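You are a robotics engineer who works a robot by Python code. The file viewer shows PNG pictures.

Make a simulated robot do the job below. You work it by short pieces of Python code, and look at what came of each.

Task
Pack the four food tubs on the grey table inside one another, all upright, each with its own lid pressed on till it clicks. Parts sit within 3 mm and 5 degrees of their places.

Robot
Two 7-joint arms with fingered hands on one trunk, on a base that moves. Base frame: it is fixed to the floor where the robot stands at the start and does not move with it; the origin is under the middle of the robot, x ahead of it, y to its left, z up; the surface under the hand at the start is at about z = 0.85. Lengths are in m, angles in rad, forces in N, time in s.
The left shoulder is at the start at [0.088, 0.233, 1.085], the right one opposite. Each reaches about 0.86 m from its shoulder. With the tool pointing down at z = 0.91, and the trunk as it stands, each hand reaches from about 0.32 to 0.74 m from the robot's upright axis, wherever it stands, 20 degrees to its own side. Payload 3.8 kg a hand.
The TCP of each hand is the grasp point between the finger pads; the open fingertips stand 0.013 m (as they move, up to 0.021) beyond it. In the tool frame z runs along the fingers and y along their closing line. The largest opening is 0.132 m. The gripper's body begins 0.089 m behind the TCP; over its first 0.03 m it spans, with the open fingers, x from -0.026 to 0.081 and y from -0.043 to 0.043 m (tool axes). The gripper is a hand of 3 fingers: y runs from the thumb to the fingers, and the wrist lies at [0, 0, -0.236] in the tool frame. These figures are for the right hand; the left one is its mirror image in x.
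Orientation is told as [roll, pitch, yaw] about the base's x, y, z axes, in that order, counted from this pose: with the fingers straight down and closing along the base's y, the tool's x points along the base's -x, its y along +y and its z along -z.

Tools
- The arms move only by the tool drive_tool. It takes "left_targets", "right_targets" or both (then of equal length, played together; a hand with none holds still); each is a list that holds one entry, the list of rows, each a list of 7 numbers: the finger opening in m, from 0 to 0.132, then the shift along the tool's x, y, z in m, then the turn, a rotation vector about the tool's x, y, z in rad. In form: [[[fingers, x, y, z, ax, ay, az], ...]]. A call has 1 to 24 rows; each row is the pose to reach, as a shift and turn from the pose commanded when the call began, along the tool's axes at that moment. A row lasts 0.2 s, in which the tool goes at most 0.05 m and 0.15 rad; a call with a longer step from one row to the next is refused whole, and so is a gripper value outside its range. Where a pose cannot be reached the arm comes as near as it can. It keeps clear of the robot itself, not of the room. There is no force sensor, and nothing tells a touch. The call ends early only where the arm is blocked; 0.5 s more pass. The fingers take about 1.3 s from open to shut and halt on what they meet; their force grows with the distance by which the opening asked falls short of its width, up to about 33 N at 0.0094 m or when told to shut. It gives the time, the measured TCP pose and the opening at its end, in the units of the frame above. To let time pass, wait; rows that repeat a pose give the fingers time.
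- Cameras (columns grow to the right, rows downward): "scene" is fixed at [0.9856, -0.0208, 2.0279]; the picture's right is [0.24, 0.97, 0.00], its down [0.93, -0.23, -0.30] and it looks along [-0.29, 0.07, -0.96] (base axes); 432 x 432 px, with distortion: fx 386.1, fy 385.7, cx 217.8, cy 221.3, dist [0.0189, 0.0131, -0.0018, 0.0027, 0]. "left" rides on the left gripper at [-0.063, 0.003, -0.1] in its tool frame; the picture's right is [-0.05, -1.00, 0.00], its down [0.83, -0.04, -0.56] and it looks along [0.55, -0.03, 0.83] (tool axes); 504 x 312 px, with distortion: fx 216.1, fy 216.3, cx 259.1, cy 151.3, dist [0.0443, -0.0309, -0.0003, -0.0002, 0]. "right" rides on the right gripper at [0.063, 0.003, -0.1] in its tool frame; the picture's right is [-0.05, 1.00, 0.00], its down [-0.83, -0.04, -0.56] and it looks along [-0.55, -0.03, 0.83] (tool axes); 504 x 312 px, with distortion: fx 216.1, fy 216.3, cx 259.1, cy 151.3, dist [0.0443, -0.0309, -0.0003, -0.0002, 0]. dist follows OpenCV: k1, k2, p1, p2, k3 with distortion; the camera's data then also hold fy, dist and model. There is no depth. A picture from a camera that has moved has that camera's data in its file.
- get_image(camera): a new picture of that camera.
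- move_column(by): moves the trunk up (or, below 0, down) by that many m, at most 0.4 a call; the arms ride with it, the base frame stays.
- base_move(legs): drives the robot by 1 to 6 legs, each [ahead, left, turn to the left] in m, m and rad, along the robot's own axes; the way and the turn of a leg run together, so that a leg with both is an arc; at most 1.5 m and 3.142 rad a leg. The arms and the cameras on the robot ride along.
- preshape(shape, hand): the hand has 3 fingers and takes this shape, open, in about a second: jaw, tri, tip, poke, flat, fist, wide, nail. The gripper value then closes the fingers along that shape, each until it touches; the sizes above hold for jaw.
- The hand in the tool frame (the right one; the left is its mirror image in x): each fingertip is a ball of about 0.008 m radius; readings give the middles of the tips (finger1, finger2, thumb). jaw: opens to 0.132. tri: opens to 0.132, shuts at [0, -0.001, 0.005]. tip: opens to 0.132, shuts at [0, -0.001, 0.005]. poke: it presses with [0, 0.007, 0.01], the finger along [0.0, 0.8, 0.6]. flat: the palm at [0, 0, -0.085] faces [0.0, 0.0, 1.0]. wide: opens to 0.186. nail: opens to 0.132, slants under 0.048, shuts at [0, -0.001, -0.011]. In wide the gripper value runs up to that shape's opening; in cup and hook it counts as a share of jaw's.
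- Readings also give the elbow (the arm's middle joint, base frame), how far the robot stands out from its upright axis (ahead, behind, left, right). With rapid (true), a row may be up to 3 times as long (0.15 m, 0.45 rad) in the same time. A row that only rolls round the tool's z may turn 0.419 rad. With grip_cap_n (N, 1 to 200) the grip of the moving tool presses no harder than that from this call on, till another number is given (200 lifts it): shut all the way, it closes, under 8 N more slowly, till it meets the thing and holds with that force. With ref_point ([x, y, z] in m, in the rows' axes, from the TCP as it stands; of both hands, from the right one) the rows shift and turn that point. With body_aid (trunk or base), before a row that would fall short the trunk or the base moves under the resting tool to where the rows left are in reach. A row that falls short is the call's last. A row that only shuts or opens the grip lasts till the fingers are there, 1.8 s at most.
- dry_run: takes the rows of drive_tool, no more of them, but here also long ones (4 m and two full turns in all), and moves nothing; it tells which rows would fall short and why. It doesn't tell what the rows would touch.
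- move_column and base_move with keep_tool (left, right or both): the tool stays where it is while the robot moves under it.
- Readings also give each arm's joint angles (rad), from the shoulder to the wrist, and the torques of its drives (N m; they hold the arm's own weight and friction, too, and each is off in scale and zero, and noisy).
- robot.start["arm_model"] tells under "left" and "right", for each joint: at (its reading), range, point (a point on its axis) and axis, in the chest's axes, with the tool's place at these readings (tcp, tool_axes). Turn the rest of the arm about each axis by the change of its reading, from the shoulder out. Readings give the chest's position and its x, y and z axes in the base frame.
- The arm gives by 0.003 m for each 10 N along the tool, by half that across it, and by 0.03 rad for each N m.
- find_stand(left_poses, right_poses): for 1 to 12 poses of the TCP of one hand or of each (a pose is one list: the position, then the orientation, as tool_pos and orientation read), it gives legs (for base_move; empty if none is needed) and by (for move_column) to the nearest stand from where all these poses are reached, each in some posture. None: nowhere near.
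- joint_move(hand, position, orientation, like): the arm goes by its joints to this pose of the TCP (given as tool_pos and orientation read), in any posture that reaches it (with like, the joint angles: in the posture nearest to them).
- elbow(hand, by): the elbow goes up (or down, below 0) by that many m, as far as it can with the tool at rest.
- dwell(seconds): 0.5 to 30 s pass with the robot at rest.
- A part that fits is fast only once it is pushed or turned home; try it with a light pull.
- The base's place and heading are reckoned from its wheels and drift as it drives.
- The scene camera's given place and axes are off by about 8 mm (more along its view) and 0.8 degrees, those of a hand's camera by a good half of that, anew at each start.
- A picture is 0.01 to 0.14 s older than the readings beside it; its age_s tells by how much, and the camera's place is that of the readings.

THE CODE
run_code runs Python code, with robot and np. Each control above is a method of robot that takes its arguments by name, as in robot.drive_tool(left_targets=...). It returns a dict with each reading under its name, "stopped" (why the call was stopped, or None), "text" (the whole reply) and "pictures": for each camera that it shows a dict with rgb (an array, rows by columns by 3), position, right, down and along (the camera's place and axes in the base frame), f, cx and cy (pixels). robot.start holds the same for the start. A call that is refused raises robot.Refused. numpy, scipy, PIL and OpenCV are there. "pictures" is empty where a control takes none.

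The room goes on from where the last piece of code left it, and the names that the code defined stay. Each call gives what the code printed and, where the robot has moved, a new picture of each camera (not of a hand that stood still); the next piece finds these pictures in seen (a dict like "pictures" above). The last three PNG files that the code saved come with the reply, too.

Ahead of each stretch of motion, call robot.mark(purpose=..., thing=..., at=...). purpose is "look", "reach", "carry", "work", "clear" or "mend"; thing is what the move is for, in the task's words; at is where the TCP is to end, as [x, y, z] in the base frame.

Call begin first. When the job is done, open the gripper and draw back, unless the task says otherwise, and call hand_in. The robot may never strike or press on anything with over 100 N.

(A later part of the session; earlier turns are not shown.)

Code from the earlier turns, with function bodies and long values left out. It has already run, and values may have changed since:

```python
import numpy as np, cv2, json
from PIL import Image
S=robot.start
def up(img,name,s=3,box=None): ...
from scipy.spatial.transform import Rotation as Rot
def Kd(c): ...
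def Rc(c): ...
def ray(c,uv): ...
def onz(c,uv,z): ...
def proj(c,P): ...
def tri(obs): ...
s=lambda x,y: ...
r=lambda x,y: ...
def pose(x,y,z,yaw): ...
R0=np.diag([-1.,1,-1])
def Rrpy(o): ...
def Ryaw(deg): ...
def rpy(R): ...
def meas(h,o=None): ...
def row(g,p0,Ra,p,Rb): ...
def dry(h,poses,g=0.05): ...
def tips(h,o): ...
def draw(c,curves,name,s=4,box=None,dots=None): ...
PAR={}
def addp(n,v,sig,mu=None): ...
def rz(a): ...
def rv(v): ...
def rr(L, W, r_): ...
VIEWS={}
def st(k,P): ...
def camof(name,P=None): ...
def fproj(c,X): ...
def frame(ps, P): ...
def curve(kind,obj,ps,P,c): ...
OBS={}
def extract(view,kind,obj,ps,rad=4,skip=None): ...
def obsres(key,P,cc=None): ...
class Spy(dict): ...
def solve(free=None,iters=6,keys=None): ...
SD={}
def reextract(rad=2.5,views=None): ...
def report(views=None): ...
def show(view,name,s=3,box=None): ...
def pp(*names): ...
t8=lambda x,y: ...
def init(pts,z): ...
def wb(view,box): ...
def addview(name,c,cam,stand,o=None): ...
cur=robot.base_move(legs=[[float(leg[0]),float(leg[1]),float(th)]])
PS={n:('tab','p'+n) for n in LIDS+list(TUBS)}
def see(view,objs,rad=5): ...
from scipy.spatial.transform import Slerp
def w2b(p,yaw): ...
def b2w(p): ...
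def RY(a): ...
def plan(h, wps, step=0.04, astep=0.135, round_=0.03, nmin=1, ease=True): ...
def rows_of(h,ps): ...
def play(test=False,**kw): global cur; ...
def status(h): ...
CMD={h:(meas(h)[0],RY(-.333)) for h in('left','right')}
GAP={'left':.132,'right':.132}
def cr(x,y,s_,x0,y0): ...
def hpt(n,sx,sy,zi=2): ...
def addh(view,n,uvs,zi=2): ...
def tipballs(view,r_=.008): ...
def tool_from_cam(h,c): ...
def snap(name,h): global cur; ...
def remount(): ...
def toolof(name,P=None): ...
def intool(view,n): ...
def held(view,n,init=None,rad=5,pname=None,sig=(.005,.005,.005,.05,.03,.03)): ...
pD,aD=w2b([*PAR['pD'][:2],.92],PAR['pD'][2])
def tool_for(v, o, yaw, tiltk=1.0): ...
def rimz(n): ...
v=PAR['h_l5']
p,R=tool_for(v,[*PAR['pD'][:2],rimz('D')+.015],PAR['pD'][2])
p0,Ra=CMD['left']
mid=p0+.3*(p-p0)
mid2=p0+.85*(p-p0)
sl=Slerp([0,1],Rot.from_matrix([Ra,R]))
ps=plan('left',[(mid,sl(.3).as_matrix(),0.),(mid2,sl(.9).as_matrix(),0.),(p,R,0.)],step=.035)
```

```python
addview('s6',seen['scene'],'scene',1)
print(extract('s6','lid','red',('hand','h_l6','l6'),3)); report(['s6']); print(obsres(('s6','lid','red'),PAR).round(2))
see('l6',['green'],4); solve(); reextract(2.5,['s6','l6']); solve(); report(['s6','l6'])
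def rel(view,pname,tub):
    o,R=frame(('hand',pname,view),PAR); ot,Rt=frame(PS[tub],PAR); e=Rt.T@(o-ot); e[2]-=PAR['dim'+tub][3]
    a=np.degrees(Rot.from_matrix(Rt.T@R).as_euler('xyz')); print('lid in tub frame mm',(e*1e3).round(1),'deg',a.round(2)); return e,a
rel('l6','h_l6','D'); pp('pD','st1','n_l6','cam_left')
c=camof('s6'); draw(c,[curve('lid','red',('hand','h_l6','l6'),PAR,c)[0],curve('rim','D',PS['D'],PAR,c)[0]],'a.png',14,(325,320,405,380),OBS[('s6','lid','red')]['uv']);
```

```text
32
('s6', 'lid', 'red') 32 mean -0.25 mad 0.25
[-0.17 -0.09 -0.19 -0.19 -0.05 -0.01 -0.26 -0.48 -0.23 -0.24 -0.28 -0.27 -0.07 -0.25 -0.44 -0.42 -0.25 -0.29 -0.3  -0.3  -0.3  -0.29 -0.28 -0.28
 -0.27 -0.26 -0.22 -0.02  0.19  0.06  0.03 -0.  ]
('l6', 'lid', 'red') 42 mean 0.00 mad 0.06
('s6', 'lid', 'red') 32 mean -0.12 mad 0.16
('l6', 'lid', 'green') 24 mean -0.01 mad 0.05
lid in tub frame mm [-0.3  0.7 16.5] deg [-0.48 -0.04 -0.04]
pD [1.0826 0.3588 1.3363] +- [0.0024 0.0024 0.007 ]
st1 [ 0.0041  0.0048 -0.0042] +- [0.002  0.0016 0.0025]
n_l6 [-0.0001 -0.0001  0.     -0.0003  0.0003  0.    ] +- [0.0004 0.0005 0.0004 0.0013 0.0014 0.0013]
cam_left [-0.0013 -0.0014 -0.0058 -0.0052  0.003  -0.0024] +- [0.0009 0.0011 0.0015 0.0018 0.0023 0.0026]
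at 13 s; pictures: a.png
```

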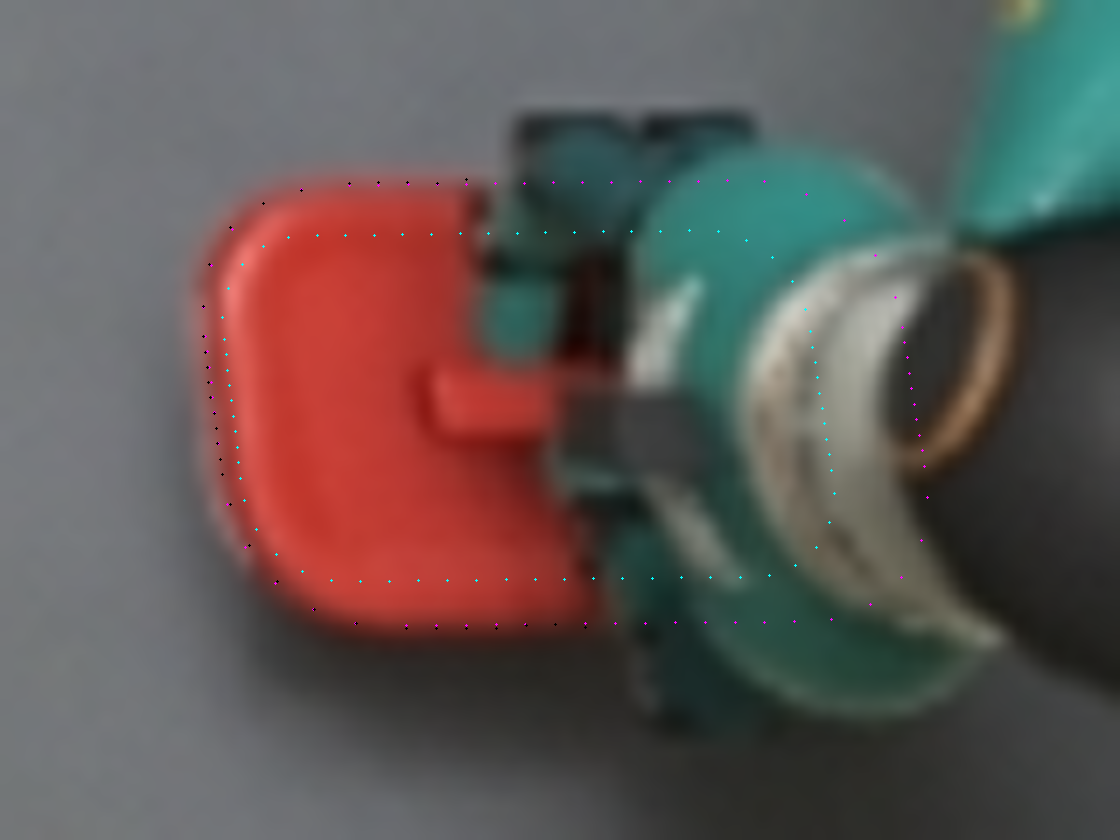

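```python
AM=S['arm_model']
def fk(h,o):
    m=AM[h]; q=np.array(o[h+'_joint angles']); R=np.eye(3); t=np.zeros(3); ax=[];pt=[]
    for i in range(7):
        a=np.array(m['axis'][i]);a/=np.linalg.norm(a); c_=np.array(m['point'][i]); ax.append(R@a); pt.append(R@c_+t)
        Ri=rv(a*(q[i]-m['at'][i])); t=R@(c_-Ri@c_)+t; R=R@Ri
    Cm=np.array(o['chest axes']).T; cp=np.array(o['chest position']); tcp=R@np.array(m['tcp'])+t
    J=np.array([Cm@np.cross(a,tcp-p_) for a,p_ in zip(ax,pt)])
    return Cm@tcp+cp,J
def force(h,base,o=None):
    o=o or cur; _,J=fk(h,o); dt=np.array(o[h+'_joint torques'])-np.array(base[h+'_joint torques'])
    w=np.array([1,1,1,1,3,3,0.]); return -np.linalg.lstsq(J*w[:,None],dt*w,rcond=None)[0]
base=cur; P0,Rp=CMD['left']; Rt=rz(PAR['pD'][2]); P0=P0-Rt@np.array([-.0003,.0007,0])
robot.mark(purpose='work',thing='red lid',at=[float(v) for v in P0-[0,0,.022]])
play(left=[(P0-[0,0,dz],Rp,0.) for dz in (.008,.014,.019,.023,.026)])
c=snap('l7','left'); held('l7','red',PAR['h_l6']); rel('l7','h_l7','D'); print('F',force('left',base))
```

```text
left t 13.8 pos [1.0774 0.3555 0.913 ] rpy deg [ 1.38 -0.34 76.55] err mm [-1.6 -0.1  7.8] deg [-0.15 -0.    0.05] gap 0.0186
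   tips [[-0.0118, 0.013, 0.0032], [0.013, 0.0128, 0.0035], [0.0006, -0.0119, 0.0011]] q [2.056, 0.871, -1.403, 0.789, -1.421, 1.653, 0.471] tau [10.76, 3.17, 2.55, 2.29, -0.03, -0.14, 0.18]
l7 red in hand mm [-1.  -0.1 22.7] yaw,rx,ry deg [ 0.37 -1.05  0.4 ] n 41 mad 0.06 sd [0.1 0.2 0.2] [0.35 0.68 0.26]
lid in tub frame mm [ 0.7  1.8 -2.5] deg [0.25 0.06 0.21]
F [ 0.4049  0.8334 13.3081]
at 14 s; pictures: scene, left
```

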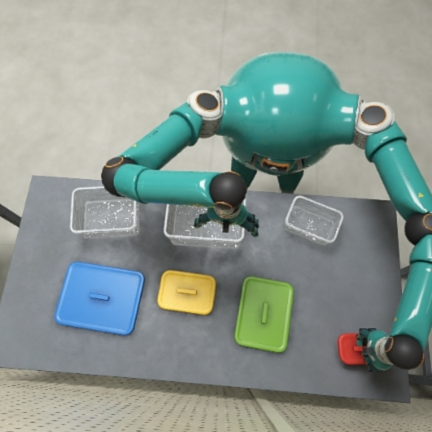

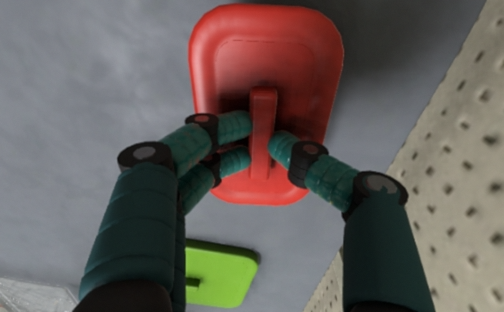

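```python
P1,Rp=CMD['left']
play(left=[(P1+[.001*k,0,-.004*k],Rp,0.) for k in (1,2)])
c=snap('l8','left'); held('l8','red',PAR['h_l7']); rel('l8','h_l8','D'); print('F',force('left',base))
```

```text
left t 14.5 pos [1.0782 0.3546 0.9124] rpy deg [ 1.2  -0.06 76.6 ] err mm [-2.8 -1.  15.2] deg [-0.47 -0.1   0.11] gap 0.019
   tips [[-0.0118, 0.013, 0.0032], [0.013, 0.0128, 0.0035], [0.0006, -0.0119, 0.0011]] q [2.053, 0.862, -1.403, 0.771, -1.421, 1.649, 0.461] tau [5.34, 0.36, 0.06, 1.74, -0.41, -0.79, 0.08]
l8 red in hand mm [-1.  -0.  22.5] yaw,rx,ry deg [ 0.43 -0.68  0.32] n 41 mad 0.08 sd [0.1 0.2 0.2] [0.35 0.67 0.26]
lid in tub frame mm [ 0.6  2.  -2.9] deg [0.62 0.11 0.32]
F [-2.4615  2.0607 24.3168]
at 15 s; pictures: scene
```

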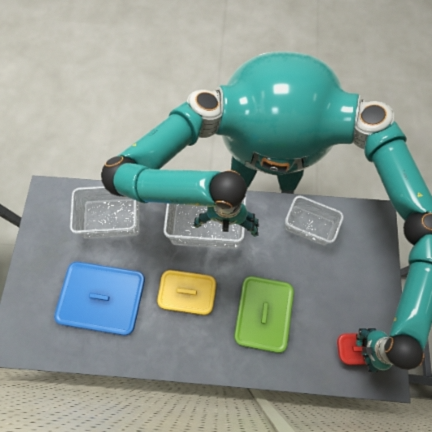

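```python
up(VIEWS['l2']['c']['rgb'],'a.png',9,(404,20,504,170))
im=[cv2.resize(VIEWS[v]['c']['rgb'][b[1]:b[3],b[0]:b[2]],None,fx=8,fy=8,interpolation=cv2.INTER_CUBIC) for v,b in [('l5',(0,192,100,312)),('l5',(444,90,504,210))]]
Image.fromarray(np.hstack(im)).save('b.png')
up(VIEWS['r0']['c']['rgb'],'c.png',8,(85,70,265,205))
```

```text
at 15 s; pictures: a.png, b.png, c.png
```

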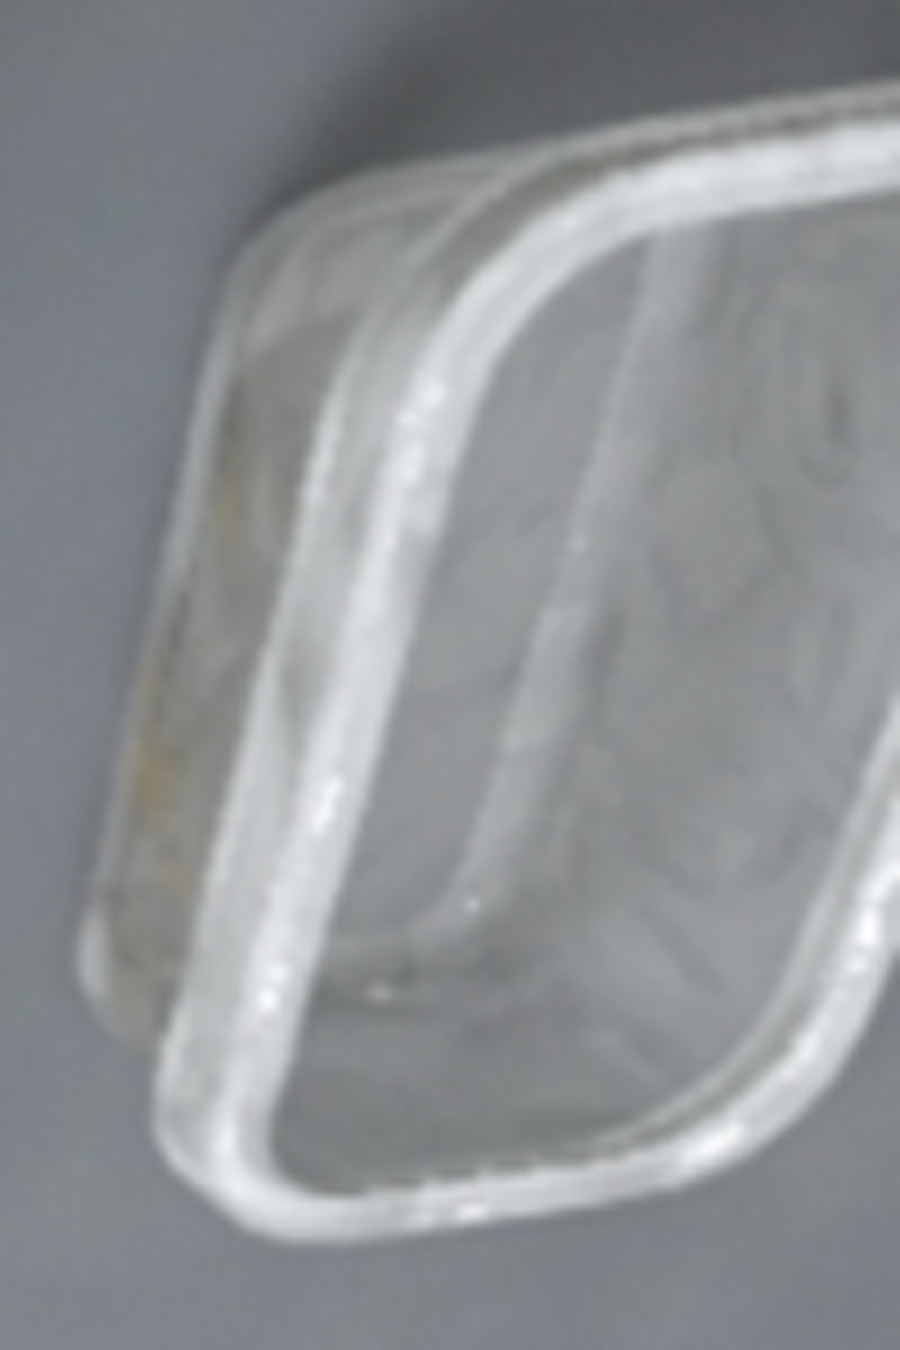

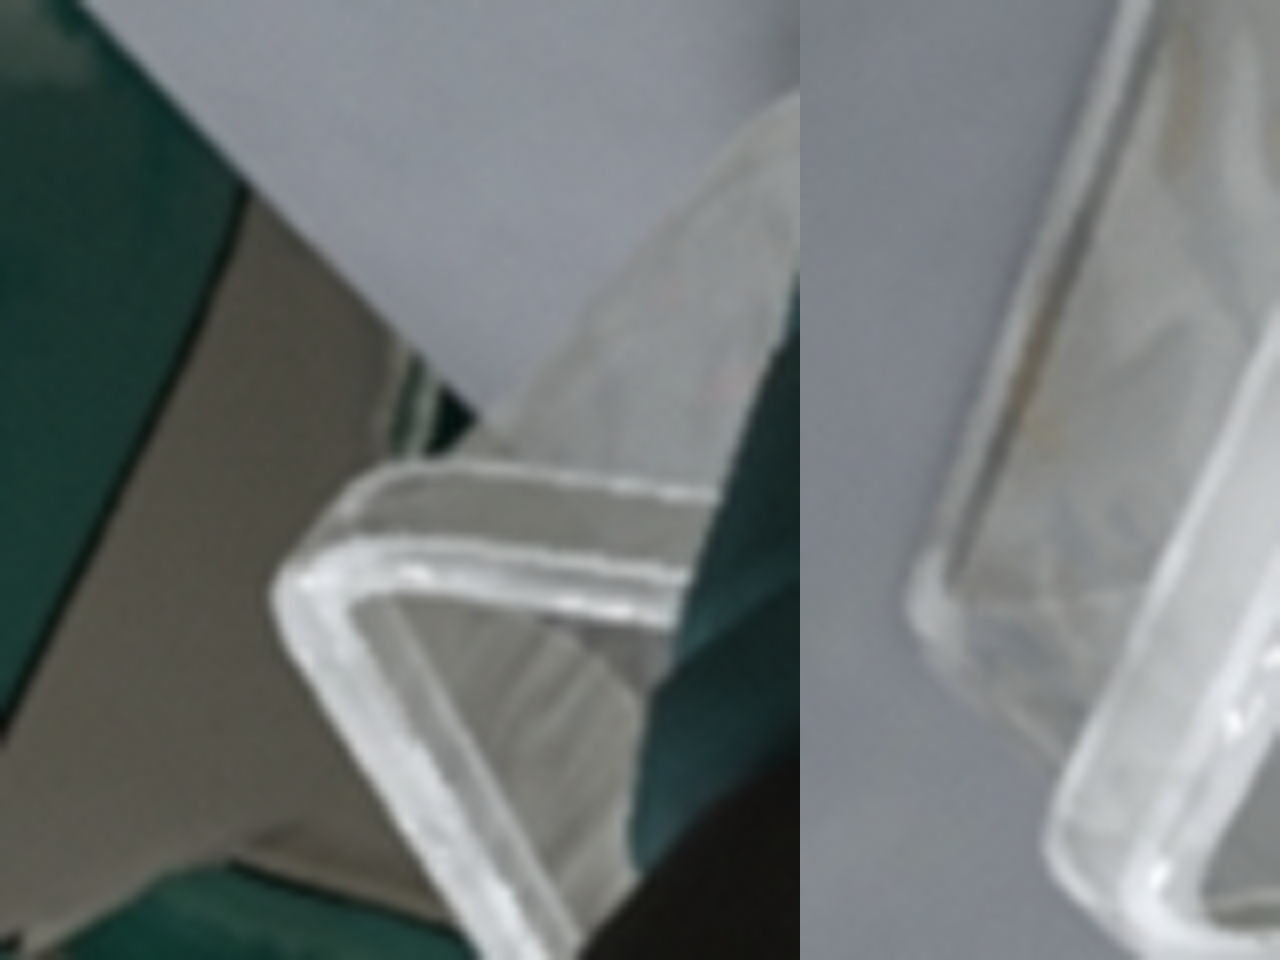

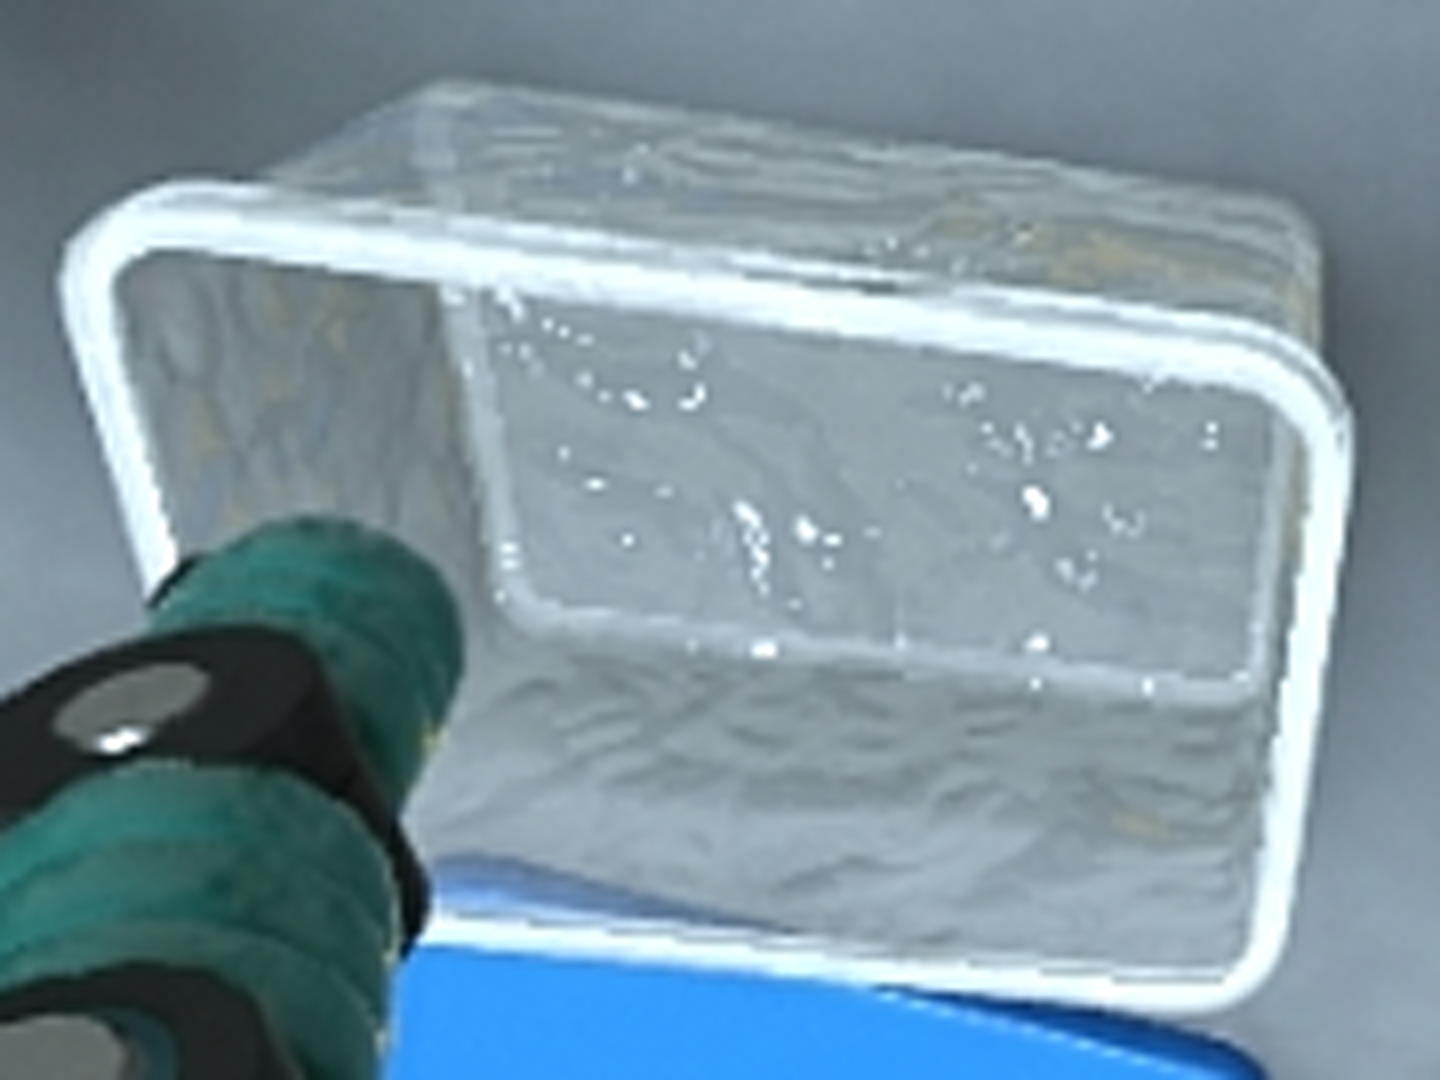

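```python
P1,Rp=CMD['left']
play(left=[(P1+[.0005*k,0,-.0045*k],Rp,0.) for k in (1,2)])
c=snap('l9','left'); held('l9','red',PAR['h_l8']); rel('l9','h_l9','D'); print('F',force('left',base))
```

```text
left t 15.3 pos [1.0789 0.3561 0.9124] rpy deg [ 0.92  0.   76.72] err mm [-3.1  0.5 24.2] deg [-0.59 -0.37  0.22] gap 0.0201
   tips [[-0.0118, 0.013, 0.0032], [0.013, 0.0128, 0.0035], [-0.0002, -0.0113, 0.0015]] q [2.051, 0.862, -1.401, 0.768, -1.422, 1.644, 0.459] tau [-3.62, -2.74, -2.59, 2.58, -0.17, -1.2, 0.1]
l9 red in hand mm [-1.1  0.4 22.1] yaw,rx,ry deg [ 0.28 -0.47  0.22] n 42 mad 0.06 sd [0.1 0.2 0.2] [0.33 0.67 0.26]
lid in tub frame mm [-0.1  0.7 -3.5] deg [0.45 0.21 0.11]
F [-3.0523  3.8516 40.2571]
at 15 s; pictures: scene
```

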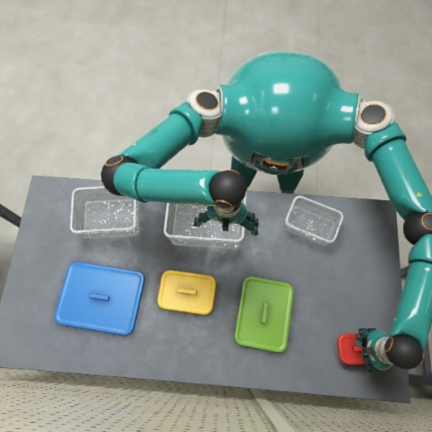

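```python
P1,Rp=CMD['left']; top=np.array([1.0785,.3556,.911])
robot.mark(purpose='work',thing='red lid',at=[1.0785,.3556,.955])
play(left=[(P1+(top-P1)*.55,Rp,0.),(top,Rp,0.)]+[(top+[0,0,dz],Rp,0.) for dz in (.006,.016,.03,.044)])
c=snap('l10','left'); held('l10','red',PAR['h_l9']); rel('l10','h_l10','D'); print('F',force('left',base))
o=robot.get_image(camera='scene'); addview('s10',o['pictures']['scene'],'scene',1); c=camof('s10')
draw(c,[curve('rim','D',PS['D'],PAR,c)[0][::3]],'a.png',14,(325,320,405,380));
o=robot.get_image(camera='right'); up(o['pictures']['right']['rgb'],'b.png',8,(424,100,504,260))
```

```text
left t 17.0 pos [1.0767 0.3552 0.9545] rpy deg [ 1.49 -0.34 76.55] err mm [-1.8 -0.4 -0.5] deg [-0.12  0.11  0.05] gap 0.0186
   tips [[-0.0118, 0.013, 0.0032], [0.013, 0.0128, 0.0035], [-0.0002, -0.0113, 0.0015]] q [2.128, 0.855, -1.396, 0.723, -1.419, 1.733, 0.442] tau [18.91, 4.15, 4.48, 1.11, -0.18, 0.03, 0.11]
l10 red in hand mm [-1.   0.1 22.9] yaw,rx,ry deg [ 0.29 -1.35  0.28] n 40 mad 0.07 sd [0.1 0.2 0.2] [0.35 0.67 0.26]
lid in tub frame mm [ 0.1  2.  38. ] deg [ 0.28 -0.09 -0.  ]
F [0.3602 0.7308 0.1018]
at 17 s; pictures: scene, right, left, a.png, b.png
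```

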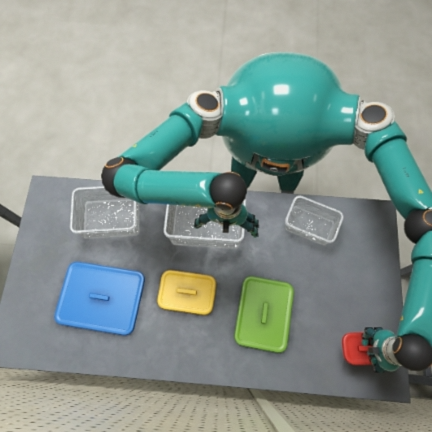

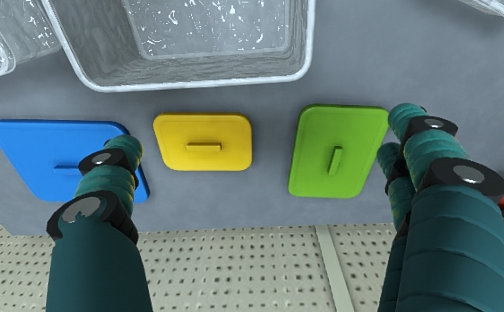

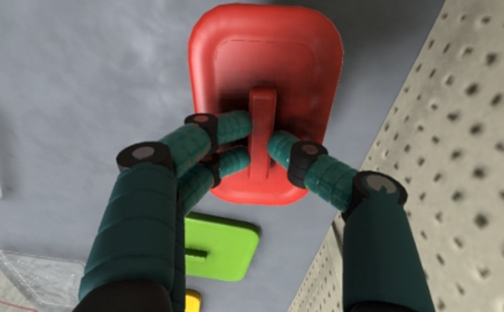

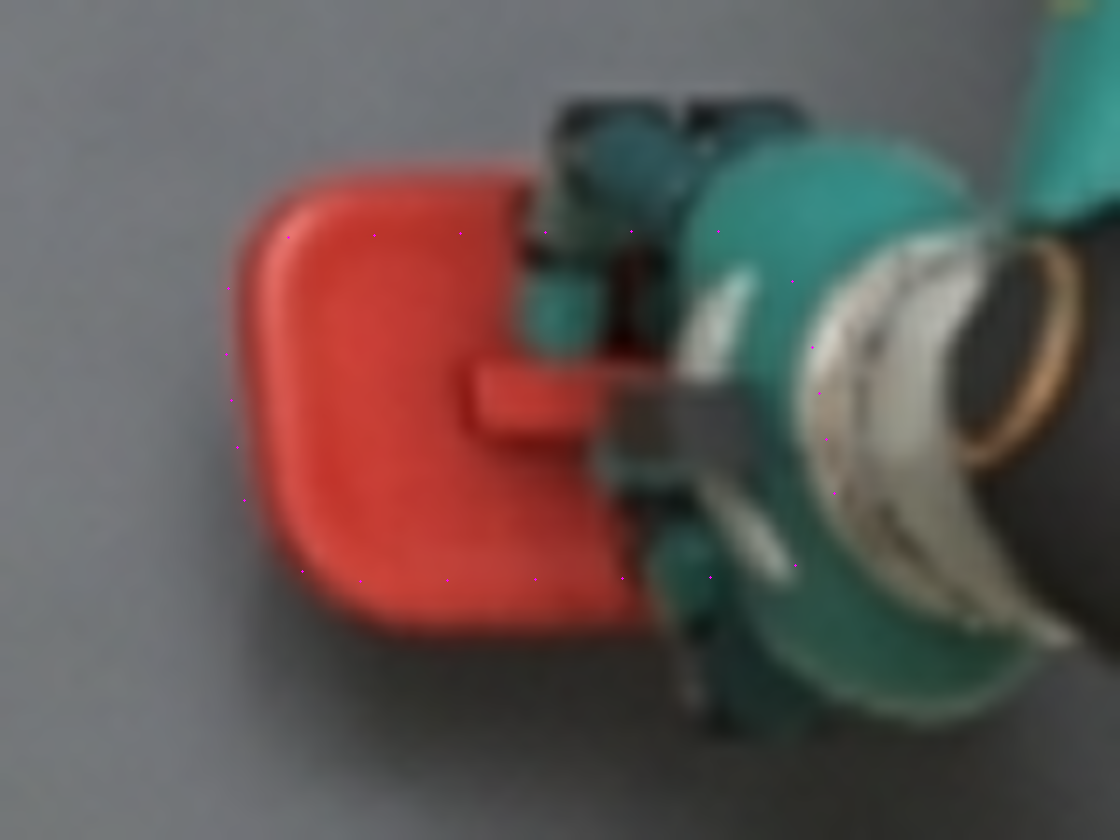

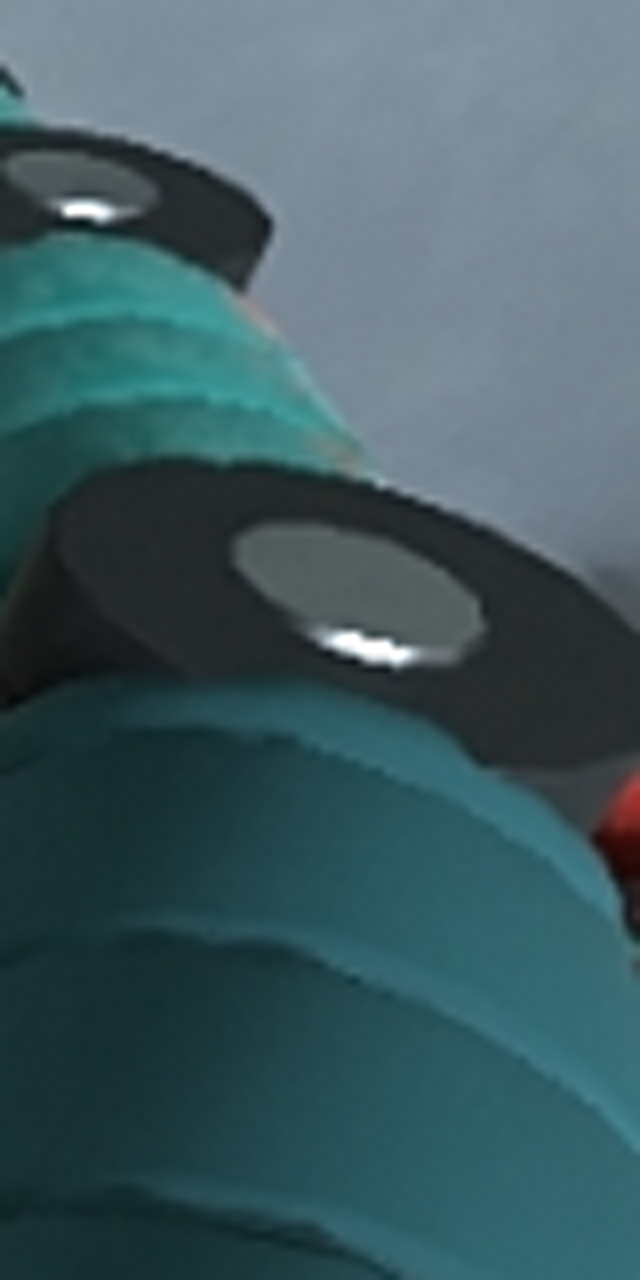

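```python
p,R=toolof('l4'); c=camof('l4')
for uv,x in [((201,118.5),-.021),((142,152),-.022),((310,149),-.009),((379,182),-.010)]:
    o=R.T@(c['position']-p); v=R.T@ray(c,uv)[0]; print('joint',o+v*(x-o[0])/v[0])
v=PAR['h_l10']; p,R=tool_for(v,[*PAR['pC'][:2],rimz('C')+.038+.014],PAR['pC'][2]); print(p,np.degrees(rpy(R)))
p0,Ra=CMD['left']; sl=Slerp([0,1],Rot.from_matrix([Ra,R])); m1=p0+.4*(p-p0); m1[2]=1.0; m2=p0+.85*(p-p0); m2[2]=1.002
psl=plan('left',[(m1,sl(.4).as_matrix(),0.),(m2,sl(.9).as_matrix(),0.),(p,R,0.)],step=.036)
py,ay=w2b([*PAR['pyellow'][:2],.985],PAR['pyellow'][2]-np.pi)
psr=plan('right',[(py,RY(ay),.03)]); print(len(psl),len(psr)); play(left=psl,right=psr,test=True)
robot.mark(purpose='carry',thing='smallest tub with its red lid',at=[float(p[0]),float(p[1]),.916])
play(left=psl,right=psr)
c=snap('l11','left'); held('l11','red',v); see('l11',['C','A'],4); show('l11','a.png',3)
c=snap('r11','right'); see('r11',['yellow','blue','B','A'],5); show('r11','b.png',3);
```

```text
joint [-0.021   0.0296 -0.012 ]
joint [-0.022   0.043  -0.0426]
joint [-0.009  -0.0238 -0.0154]
joint [-0.01   -0.0468 -0.0392]
[0.6912 0.3421 0.9954] [ 1.3472 -0.2773 51.5256]
12 14
every row is in reach
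left t 20.3 pos [0.6891 0.3426 0.9961] rpy deg [ 1.55 -0.29 51.57] err mm [-2.1  0.5  0.7] deg [0.13 0.15 0.04] gap 0.0185
   tips [[-0.0118, 0.013, 0.0032], [0.013, 0.0128, 0.0035], [-0.0002, -0.0113, 0.0015]] q [2.327, 1.204, -1.215, 2.346, -1.005, 1.583, 1.347] tau [10.24, 2.13, 5.13, -0.74, -0.08, -0.01, 0.15]
right t 20.3 pos [ 0.803  -0.0817  0.9826] rpy deg [   0.      0.06 -112.19] err mm [ 0.8 -1.3 -2.4] deg [ 0.05 -0.02 -0.03] gap 0.03
   tips [[0.0123, 0.0236, 0.005], [-0.0121, 0.0242, 0.0054], [-0.0005, -0.0215, 0.004]] q [2.201, 1.262, -1.442, 1.541, 1.869, -1.665, 0.826] tau [14.9, 3.36, 5.71, -0.92, 0.27, -0.21, 0.09]
l11 red in hand mm [-0.6 -0.1 23.1] yaw,rx,ry deg [ 0.28 -2.06  0.61] n 40 mad 0.05 sd [0.1 0.2 0.2] [0.36 0.8  0.25]
at 20 s; pictures: scene, right, left, a.png, b.png
```

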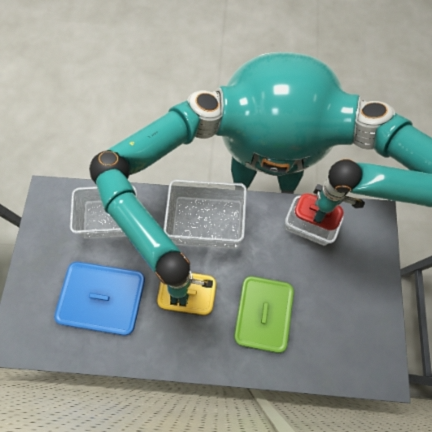

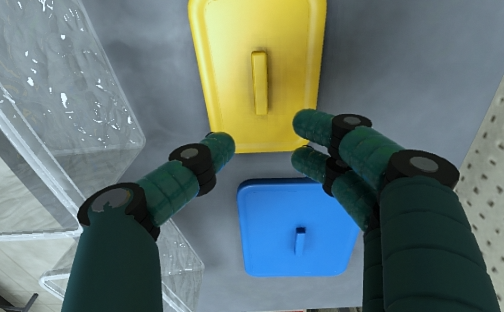

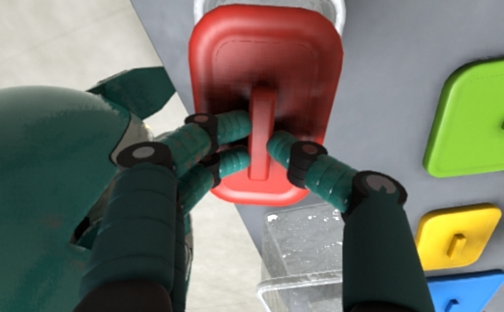

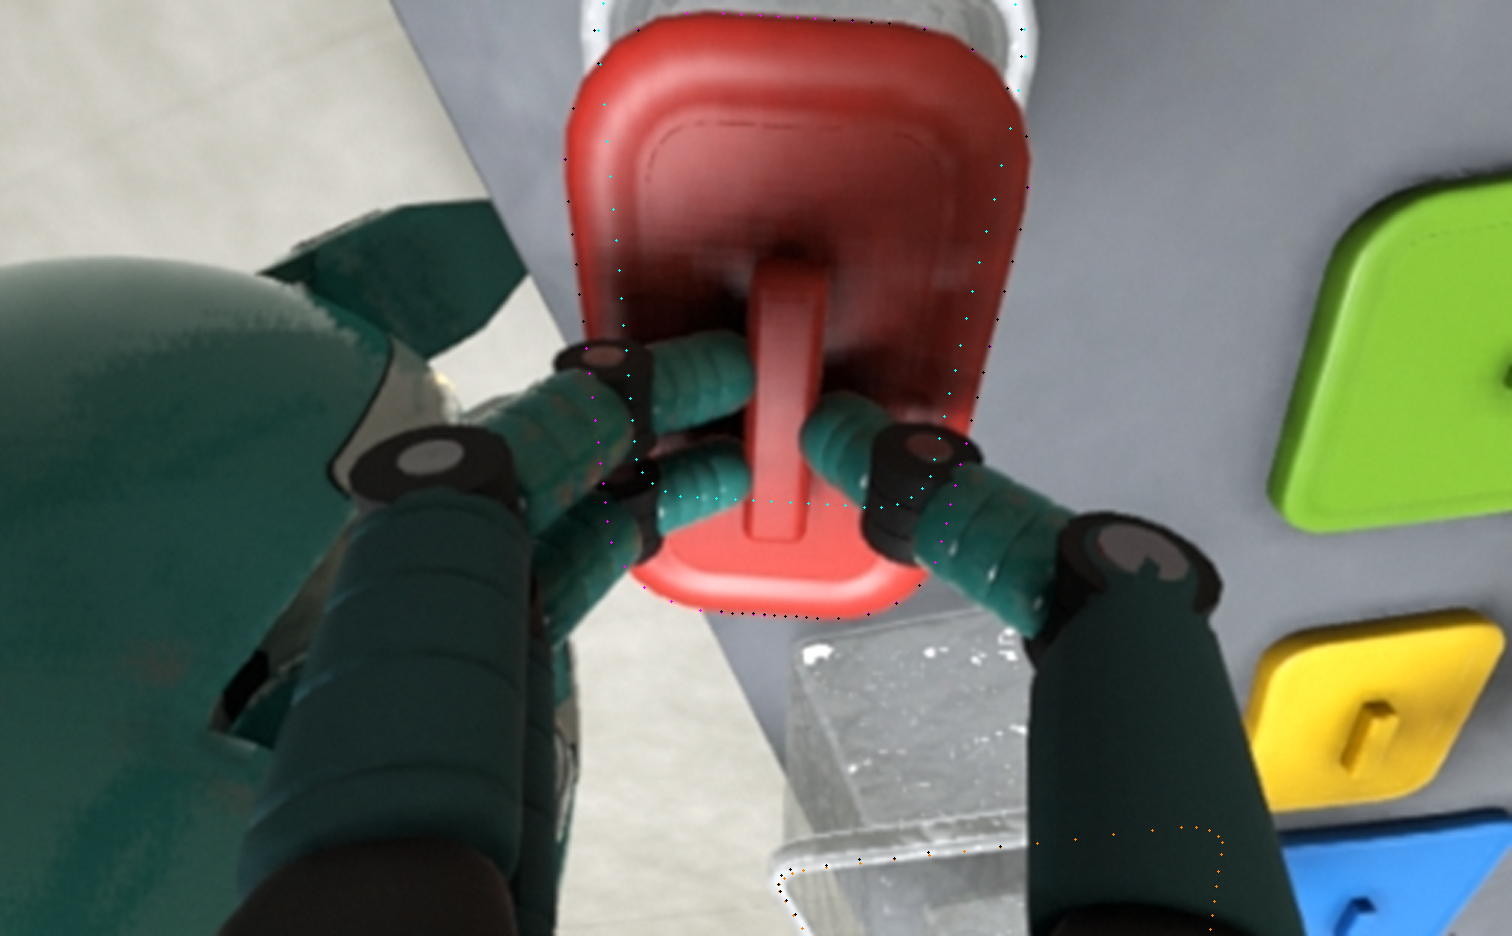

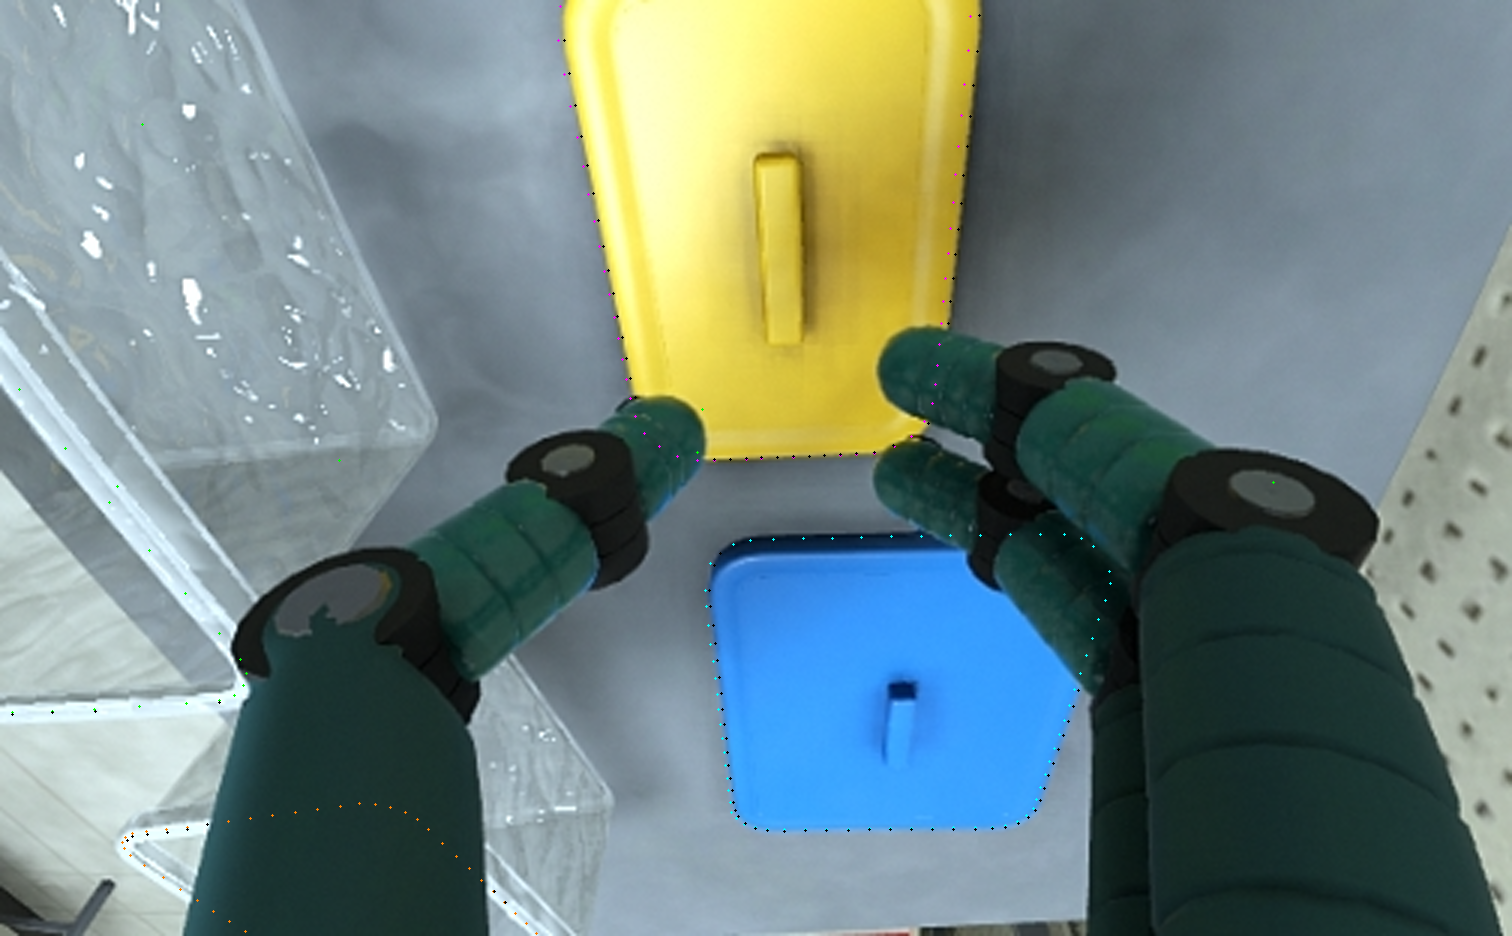

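```python
addview('s11',seen['scene'],'scene',1)
extract('s11','lid','red',('hand','h_l11','l11'),3)
see('l11',['green','yellow','blue'],4)
OBS[('l11','lid','blue')]['skip']=lambda uv,i: uv[1]<282 ; OBS[('r11','lid','blue')]['skip']=lambda uv,i: uv[1]<186
remount(); reextract(3,['l11','r11','s11']); solve(); reextract(2.5,['l11','r11','s11']); solve(); report(['l11','r11','s11']); pp('cam_left','cam_right','tz','pC','dimC','pyellow','dimyellow','st1','n_l11','n_r11')
rel('l11','h_l11','C'); print(intool('r11','yellow'))
c=camof('s11'); draw(c,[curve('lid','red',('hand','h_l11','l11'),PAR,c)[0],curve('rim','C',PS['C'],PAR,c)[0]],'a.png',12,(275,175,365,255),OBS[('s11','lid','red')]['uv']);
```

```text
('l11', 'lid', 'red') 40 mean -0.02 mad 0.07
('l11', 'rim', 'C') 3 mean -0.16 mad 0.16
('l11', 'rim', 'A') 11 mean 0.19 mad 0.33
('r11', 'lid', 'yellow') 39 mean -0.03 mad 0.09
('r11', 'lid', 'blue') 45 mean 0.00 mad 0.05
('r11', 'rim', 'B') 9 mean 0.00 mad 0.04
('r11', 'rim', 'A') 5 mean -0.02 mad 0.04
('s11', 'lid', 'red') 58 mean 0.08 mad 0.22
('l11', 'lid', 'green') 30 mean 0.04 mad 0.29
('l11', 'lid', 'yellow') 47 mean -0.03 mad 0.11
('l11', 'lid', 'blue') 7 mean -0.07 mad 0.07
cam_left [-0.0006 -0.0004 -0.0068 -0.003   0.0031 -0.0025] +- [0.0006 0.0009 0.0012 0.0013 0.0015 0.0014]
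cam_right [ 0.0004 -0.0021  0.0031  0.0014  0.0014 -0.0003] +- [0.0005 0.001  0.0012 0.0015 0.0015 0.0016]
tz [0.8522] +- [0.0014]
pC [0.6959 0.3468 0.9003] +- [0.0014 0.0012 0.004 ]
dimC [0.1497 0.1001 0.0168 0.0694] +- [0.0006 0.0004 0.0008 0.0005]
pyellow [ 0.8051 -0.0778  1.1801] +- [0.0011 0.0012 0.0041]
dimyellow [0.1658 0.1165 0.0266 0.0104] +- [0.0006 0.0004 0.001  0.0005]
st1 [ 0.004   0.0053 -0.0045] +- [0.0014 0.0011 0.0021]
n_l11 [ 0.0003 -0.0005  0.0006 -0.001  -0.0012 -0.0003] +- [0.0004 0.0004 0.0004 0.0011 0.0012 0.001 ]
n_r11 [-0.0002 -0.     -0.0003  0.0001 -0.0001 -0.0002] +- [0.0005 0.0005 0.0004 0.0012 0.0013 0.0012]
lid in tub frame mm [-0.7  1.5 51.5] deg [-0.65  0.29 -0.14]
(array([-0.0003,  0.0002,  0.1317]), array([   0.0508,    0.0092, -179.9997]))
at 20 s; pictures: a.png
```

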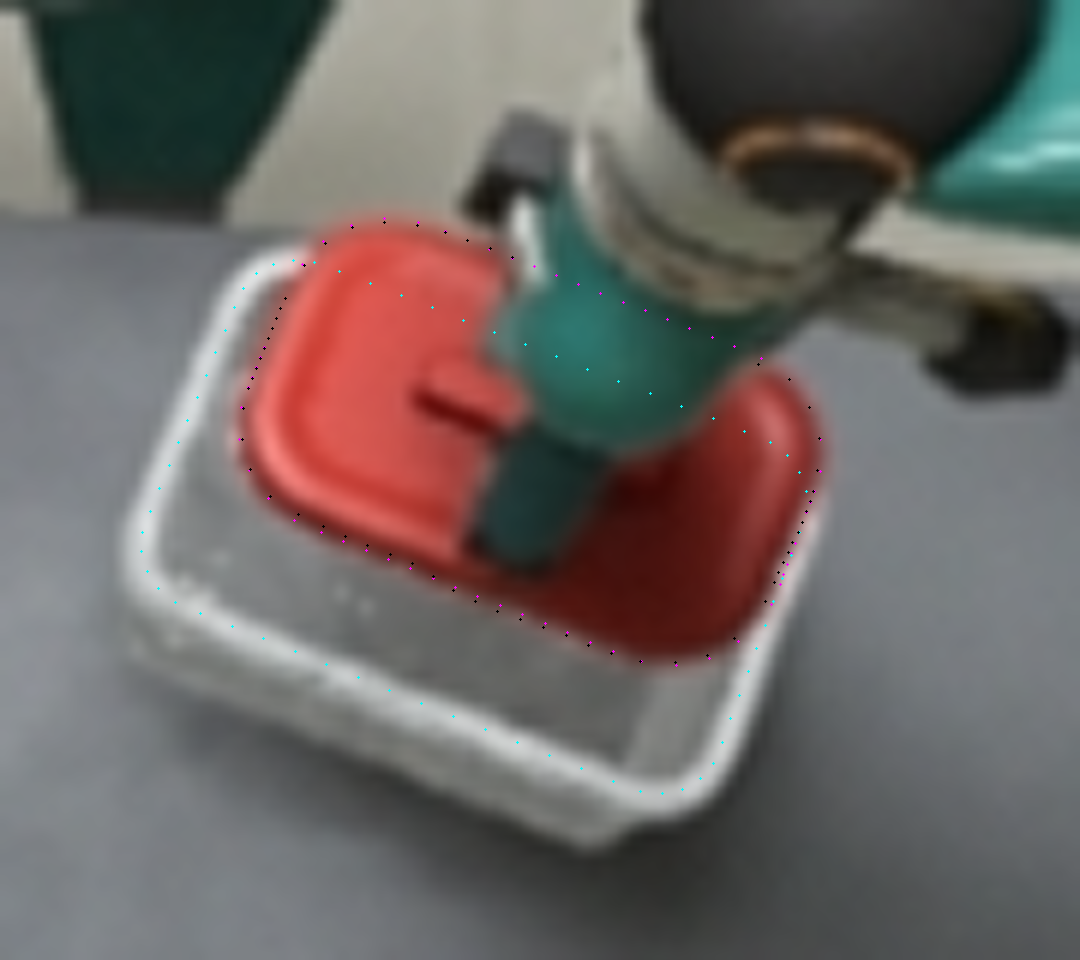

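```python
base=cur; P0,Rp=CMD['left']; P0=P0-rz(PAR['pC'][2])@np.array([-.0007,.0015,0])
play(left=[(P0-[0,0,dz],Rp,0.) for dz in (.008,.028,.05,.068,.077,.0825)])
c=snap('l12','left'); held('l12','red',PAR['h_l11']); rel('l12','h_l12','C'); print('F',force('left',base))
see('l12',['C'],4); report(['l12']); show('l12','a.png',3);
```

```text
left t 21.8 pos [0.6909 0.3416 0.9172] rpy deg [ 1.55 -0.17 51.57] err mm [-1.9 -0.1  4.3] deg [0.04 0.22 0.04] gap 0.0185
   tips [[-0.0118, 0.013, 0.0032], [0.013, 0.0128, 0.0035], [-0.0002, -0.0113, 0.0015]] q [2.159, 1.162, -1.311, 2.445, -1.251, 1.475, 1.412] tau [8.76, 2.26, 3.71, 0.91, -0.16, -0.03, 0.07]
l12 red in hand mm [-1.1 -0.1 23.2] yaw,rx,ry deg [ 0.19 -1.6   0.78] n 42 mad 0.05 sd [0.1 0.2 0.2] [0.36 0.69 0.25]
lid in tub frame mm [ -0.6   0.  -28.1] deg [-0.24  0.48 -0.09]
F [ 0.0899 -0.366   6.3255]
('l12', 'lid', 'red') 42 mean -0.01 mad 0.05
('l12', 'rim', 'C') 34 mean -0.16 mad 0.34
at 22 s; pictures: scene, left, a.png
```

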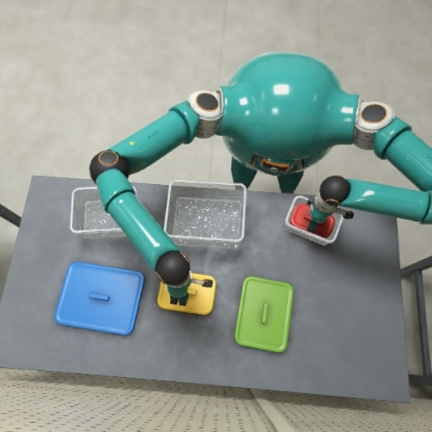

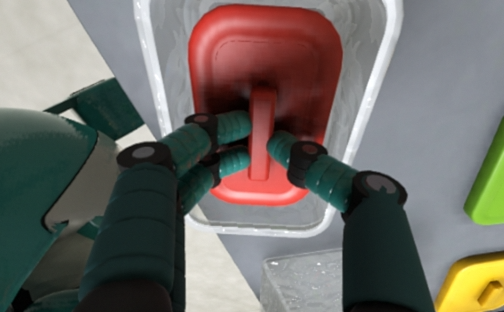

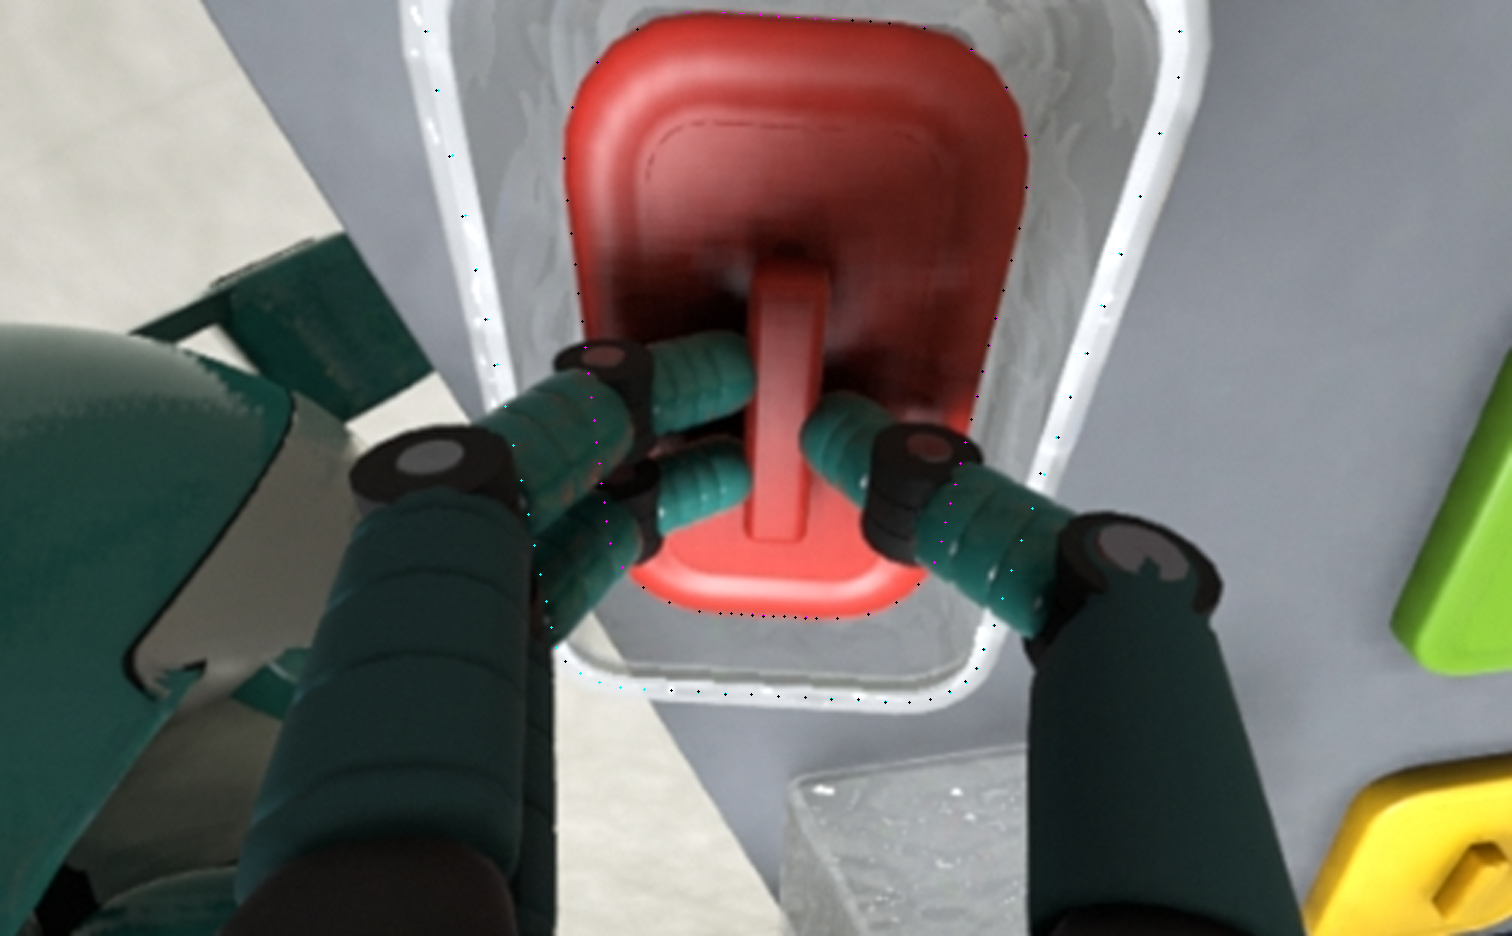

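```python
solve(); print(intool('r11','yellow'))
P1,Rp=CMD['left']; P1=P1+[0,0,.003]; aC=PAR['pC'][2]
park,ap=w2b([*(PAR['pC'][:2]+.215*np.array([np.cos(aC),np.sin(aC)])),.98],aC)
robot.mark(purpose='clear',thing='smallest tub with its red lid',at=[float(v) for v in park])
psl=[(P1,Rp,.012),(P1,Rp,.023),(P1,Rp,.023),(P1+[0,0,.006],Rp,.023)]
save=CMD['left'],GAP['left']; CMD['left']=(psl[-1][0],Rp); GAP['left']=.023
psl+=plan('left',[(P1+[0,0,.065],Rp,.025),(park,RY(ap),.09)],step=.04,round_=.02); CMD['left'],GAP['left']=save
P0,Rr=CMD['right']; t,_=intool('r11','yellow'); tgt=P0+Rr@(t-[0,0,.029])
psr=plan('right',[(tgt,Rr,.028)]); psr=[(P0,Rr,.03)]*(len(psl)-len(psr))+psr
print(len(psl)); play(left=psl,right=psr,test=True); play(left=psl,right=psr)
c=snap('l13','left'); see('l13',['C','green','yellow','A'],4); show('l13','a.png',3)
c=snap('r13','right'); see('r13',['yellow','blue'],5); show('r13','b.png',3); print(intool('r13','yellow'))
```

```text
(array([-0.0003,  0.0002,  0.1317]), array([   0.0484,    0.0081, -179.9973]))
12
every row is in reach
left t 24.9 pos [0.8221 0.5128 0.9812] rpy deg [-0.11  0.06 51.74] err mm [-2.8  0.8  1.2] deg [-0.12 -0.05 -0.04] gap 0.0859
   tips [[-0.0122, 0.0529, 0.0064], [0.0125, 0.0527, 0.0062], [0.0008, -0.0533, 0.0042]] q [1.991, 1.824, -1.178, 2.208, -1.166, 1.658, 0.546] tau [7.56, 2.03, 5.82, -0.44, -0.26, 0.11, 0.09]
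right t 24.9 pos [ 0.8022 -0.0793  0.8798] rpy deg [  -0.11    0.06 -112.19] err mm [-0.1  1.4 -2.5] deg [ 0.1   0.08 -0.03] gap 0.0273
   tips [[0.0117, 0.0219, 0.005], [-0.0118, 0.0223, 0.0051], [0.0001, -0.023, 0.0035]] q [2.023, 1.248, -1.501, 1.63, 1.766, -1.452, 0.864] tau [15.36, 4.83, 6.41, -0.21, 0.18, -0.12, 0.08]
(array([-0.0001, -0.0002,  0.0279]), array([  -0.0883,    0.1858, -179.998 ]))
at 25 s; pictures: scene, right, left, a.png, b.png
```

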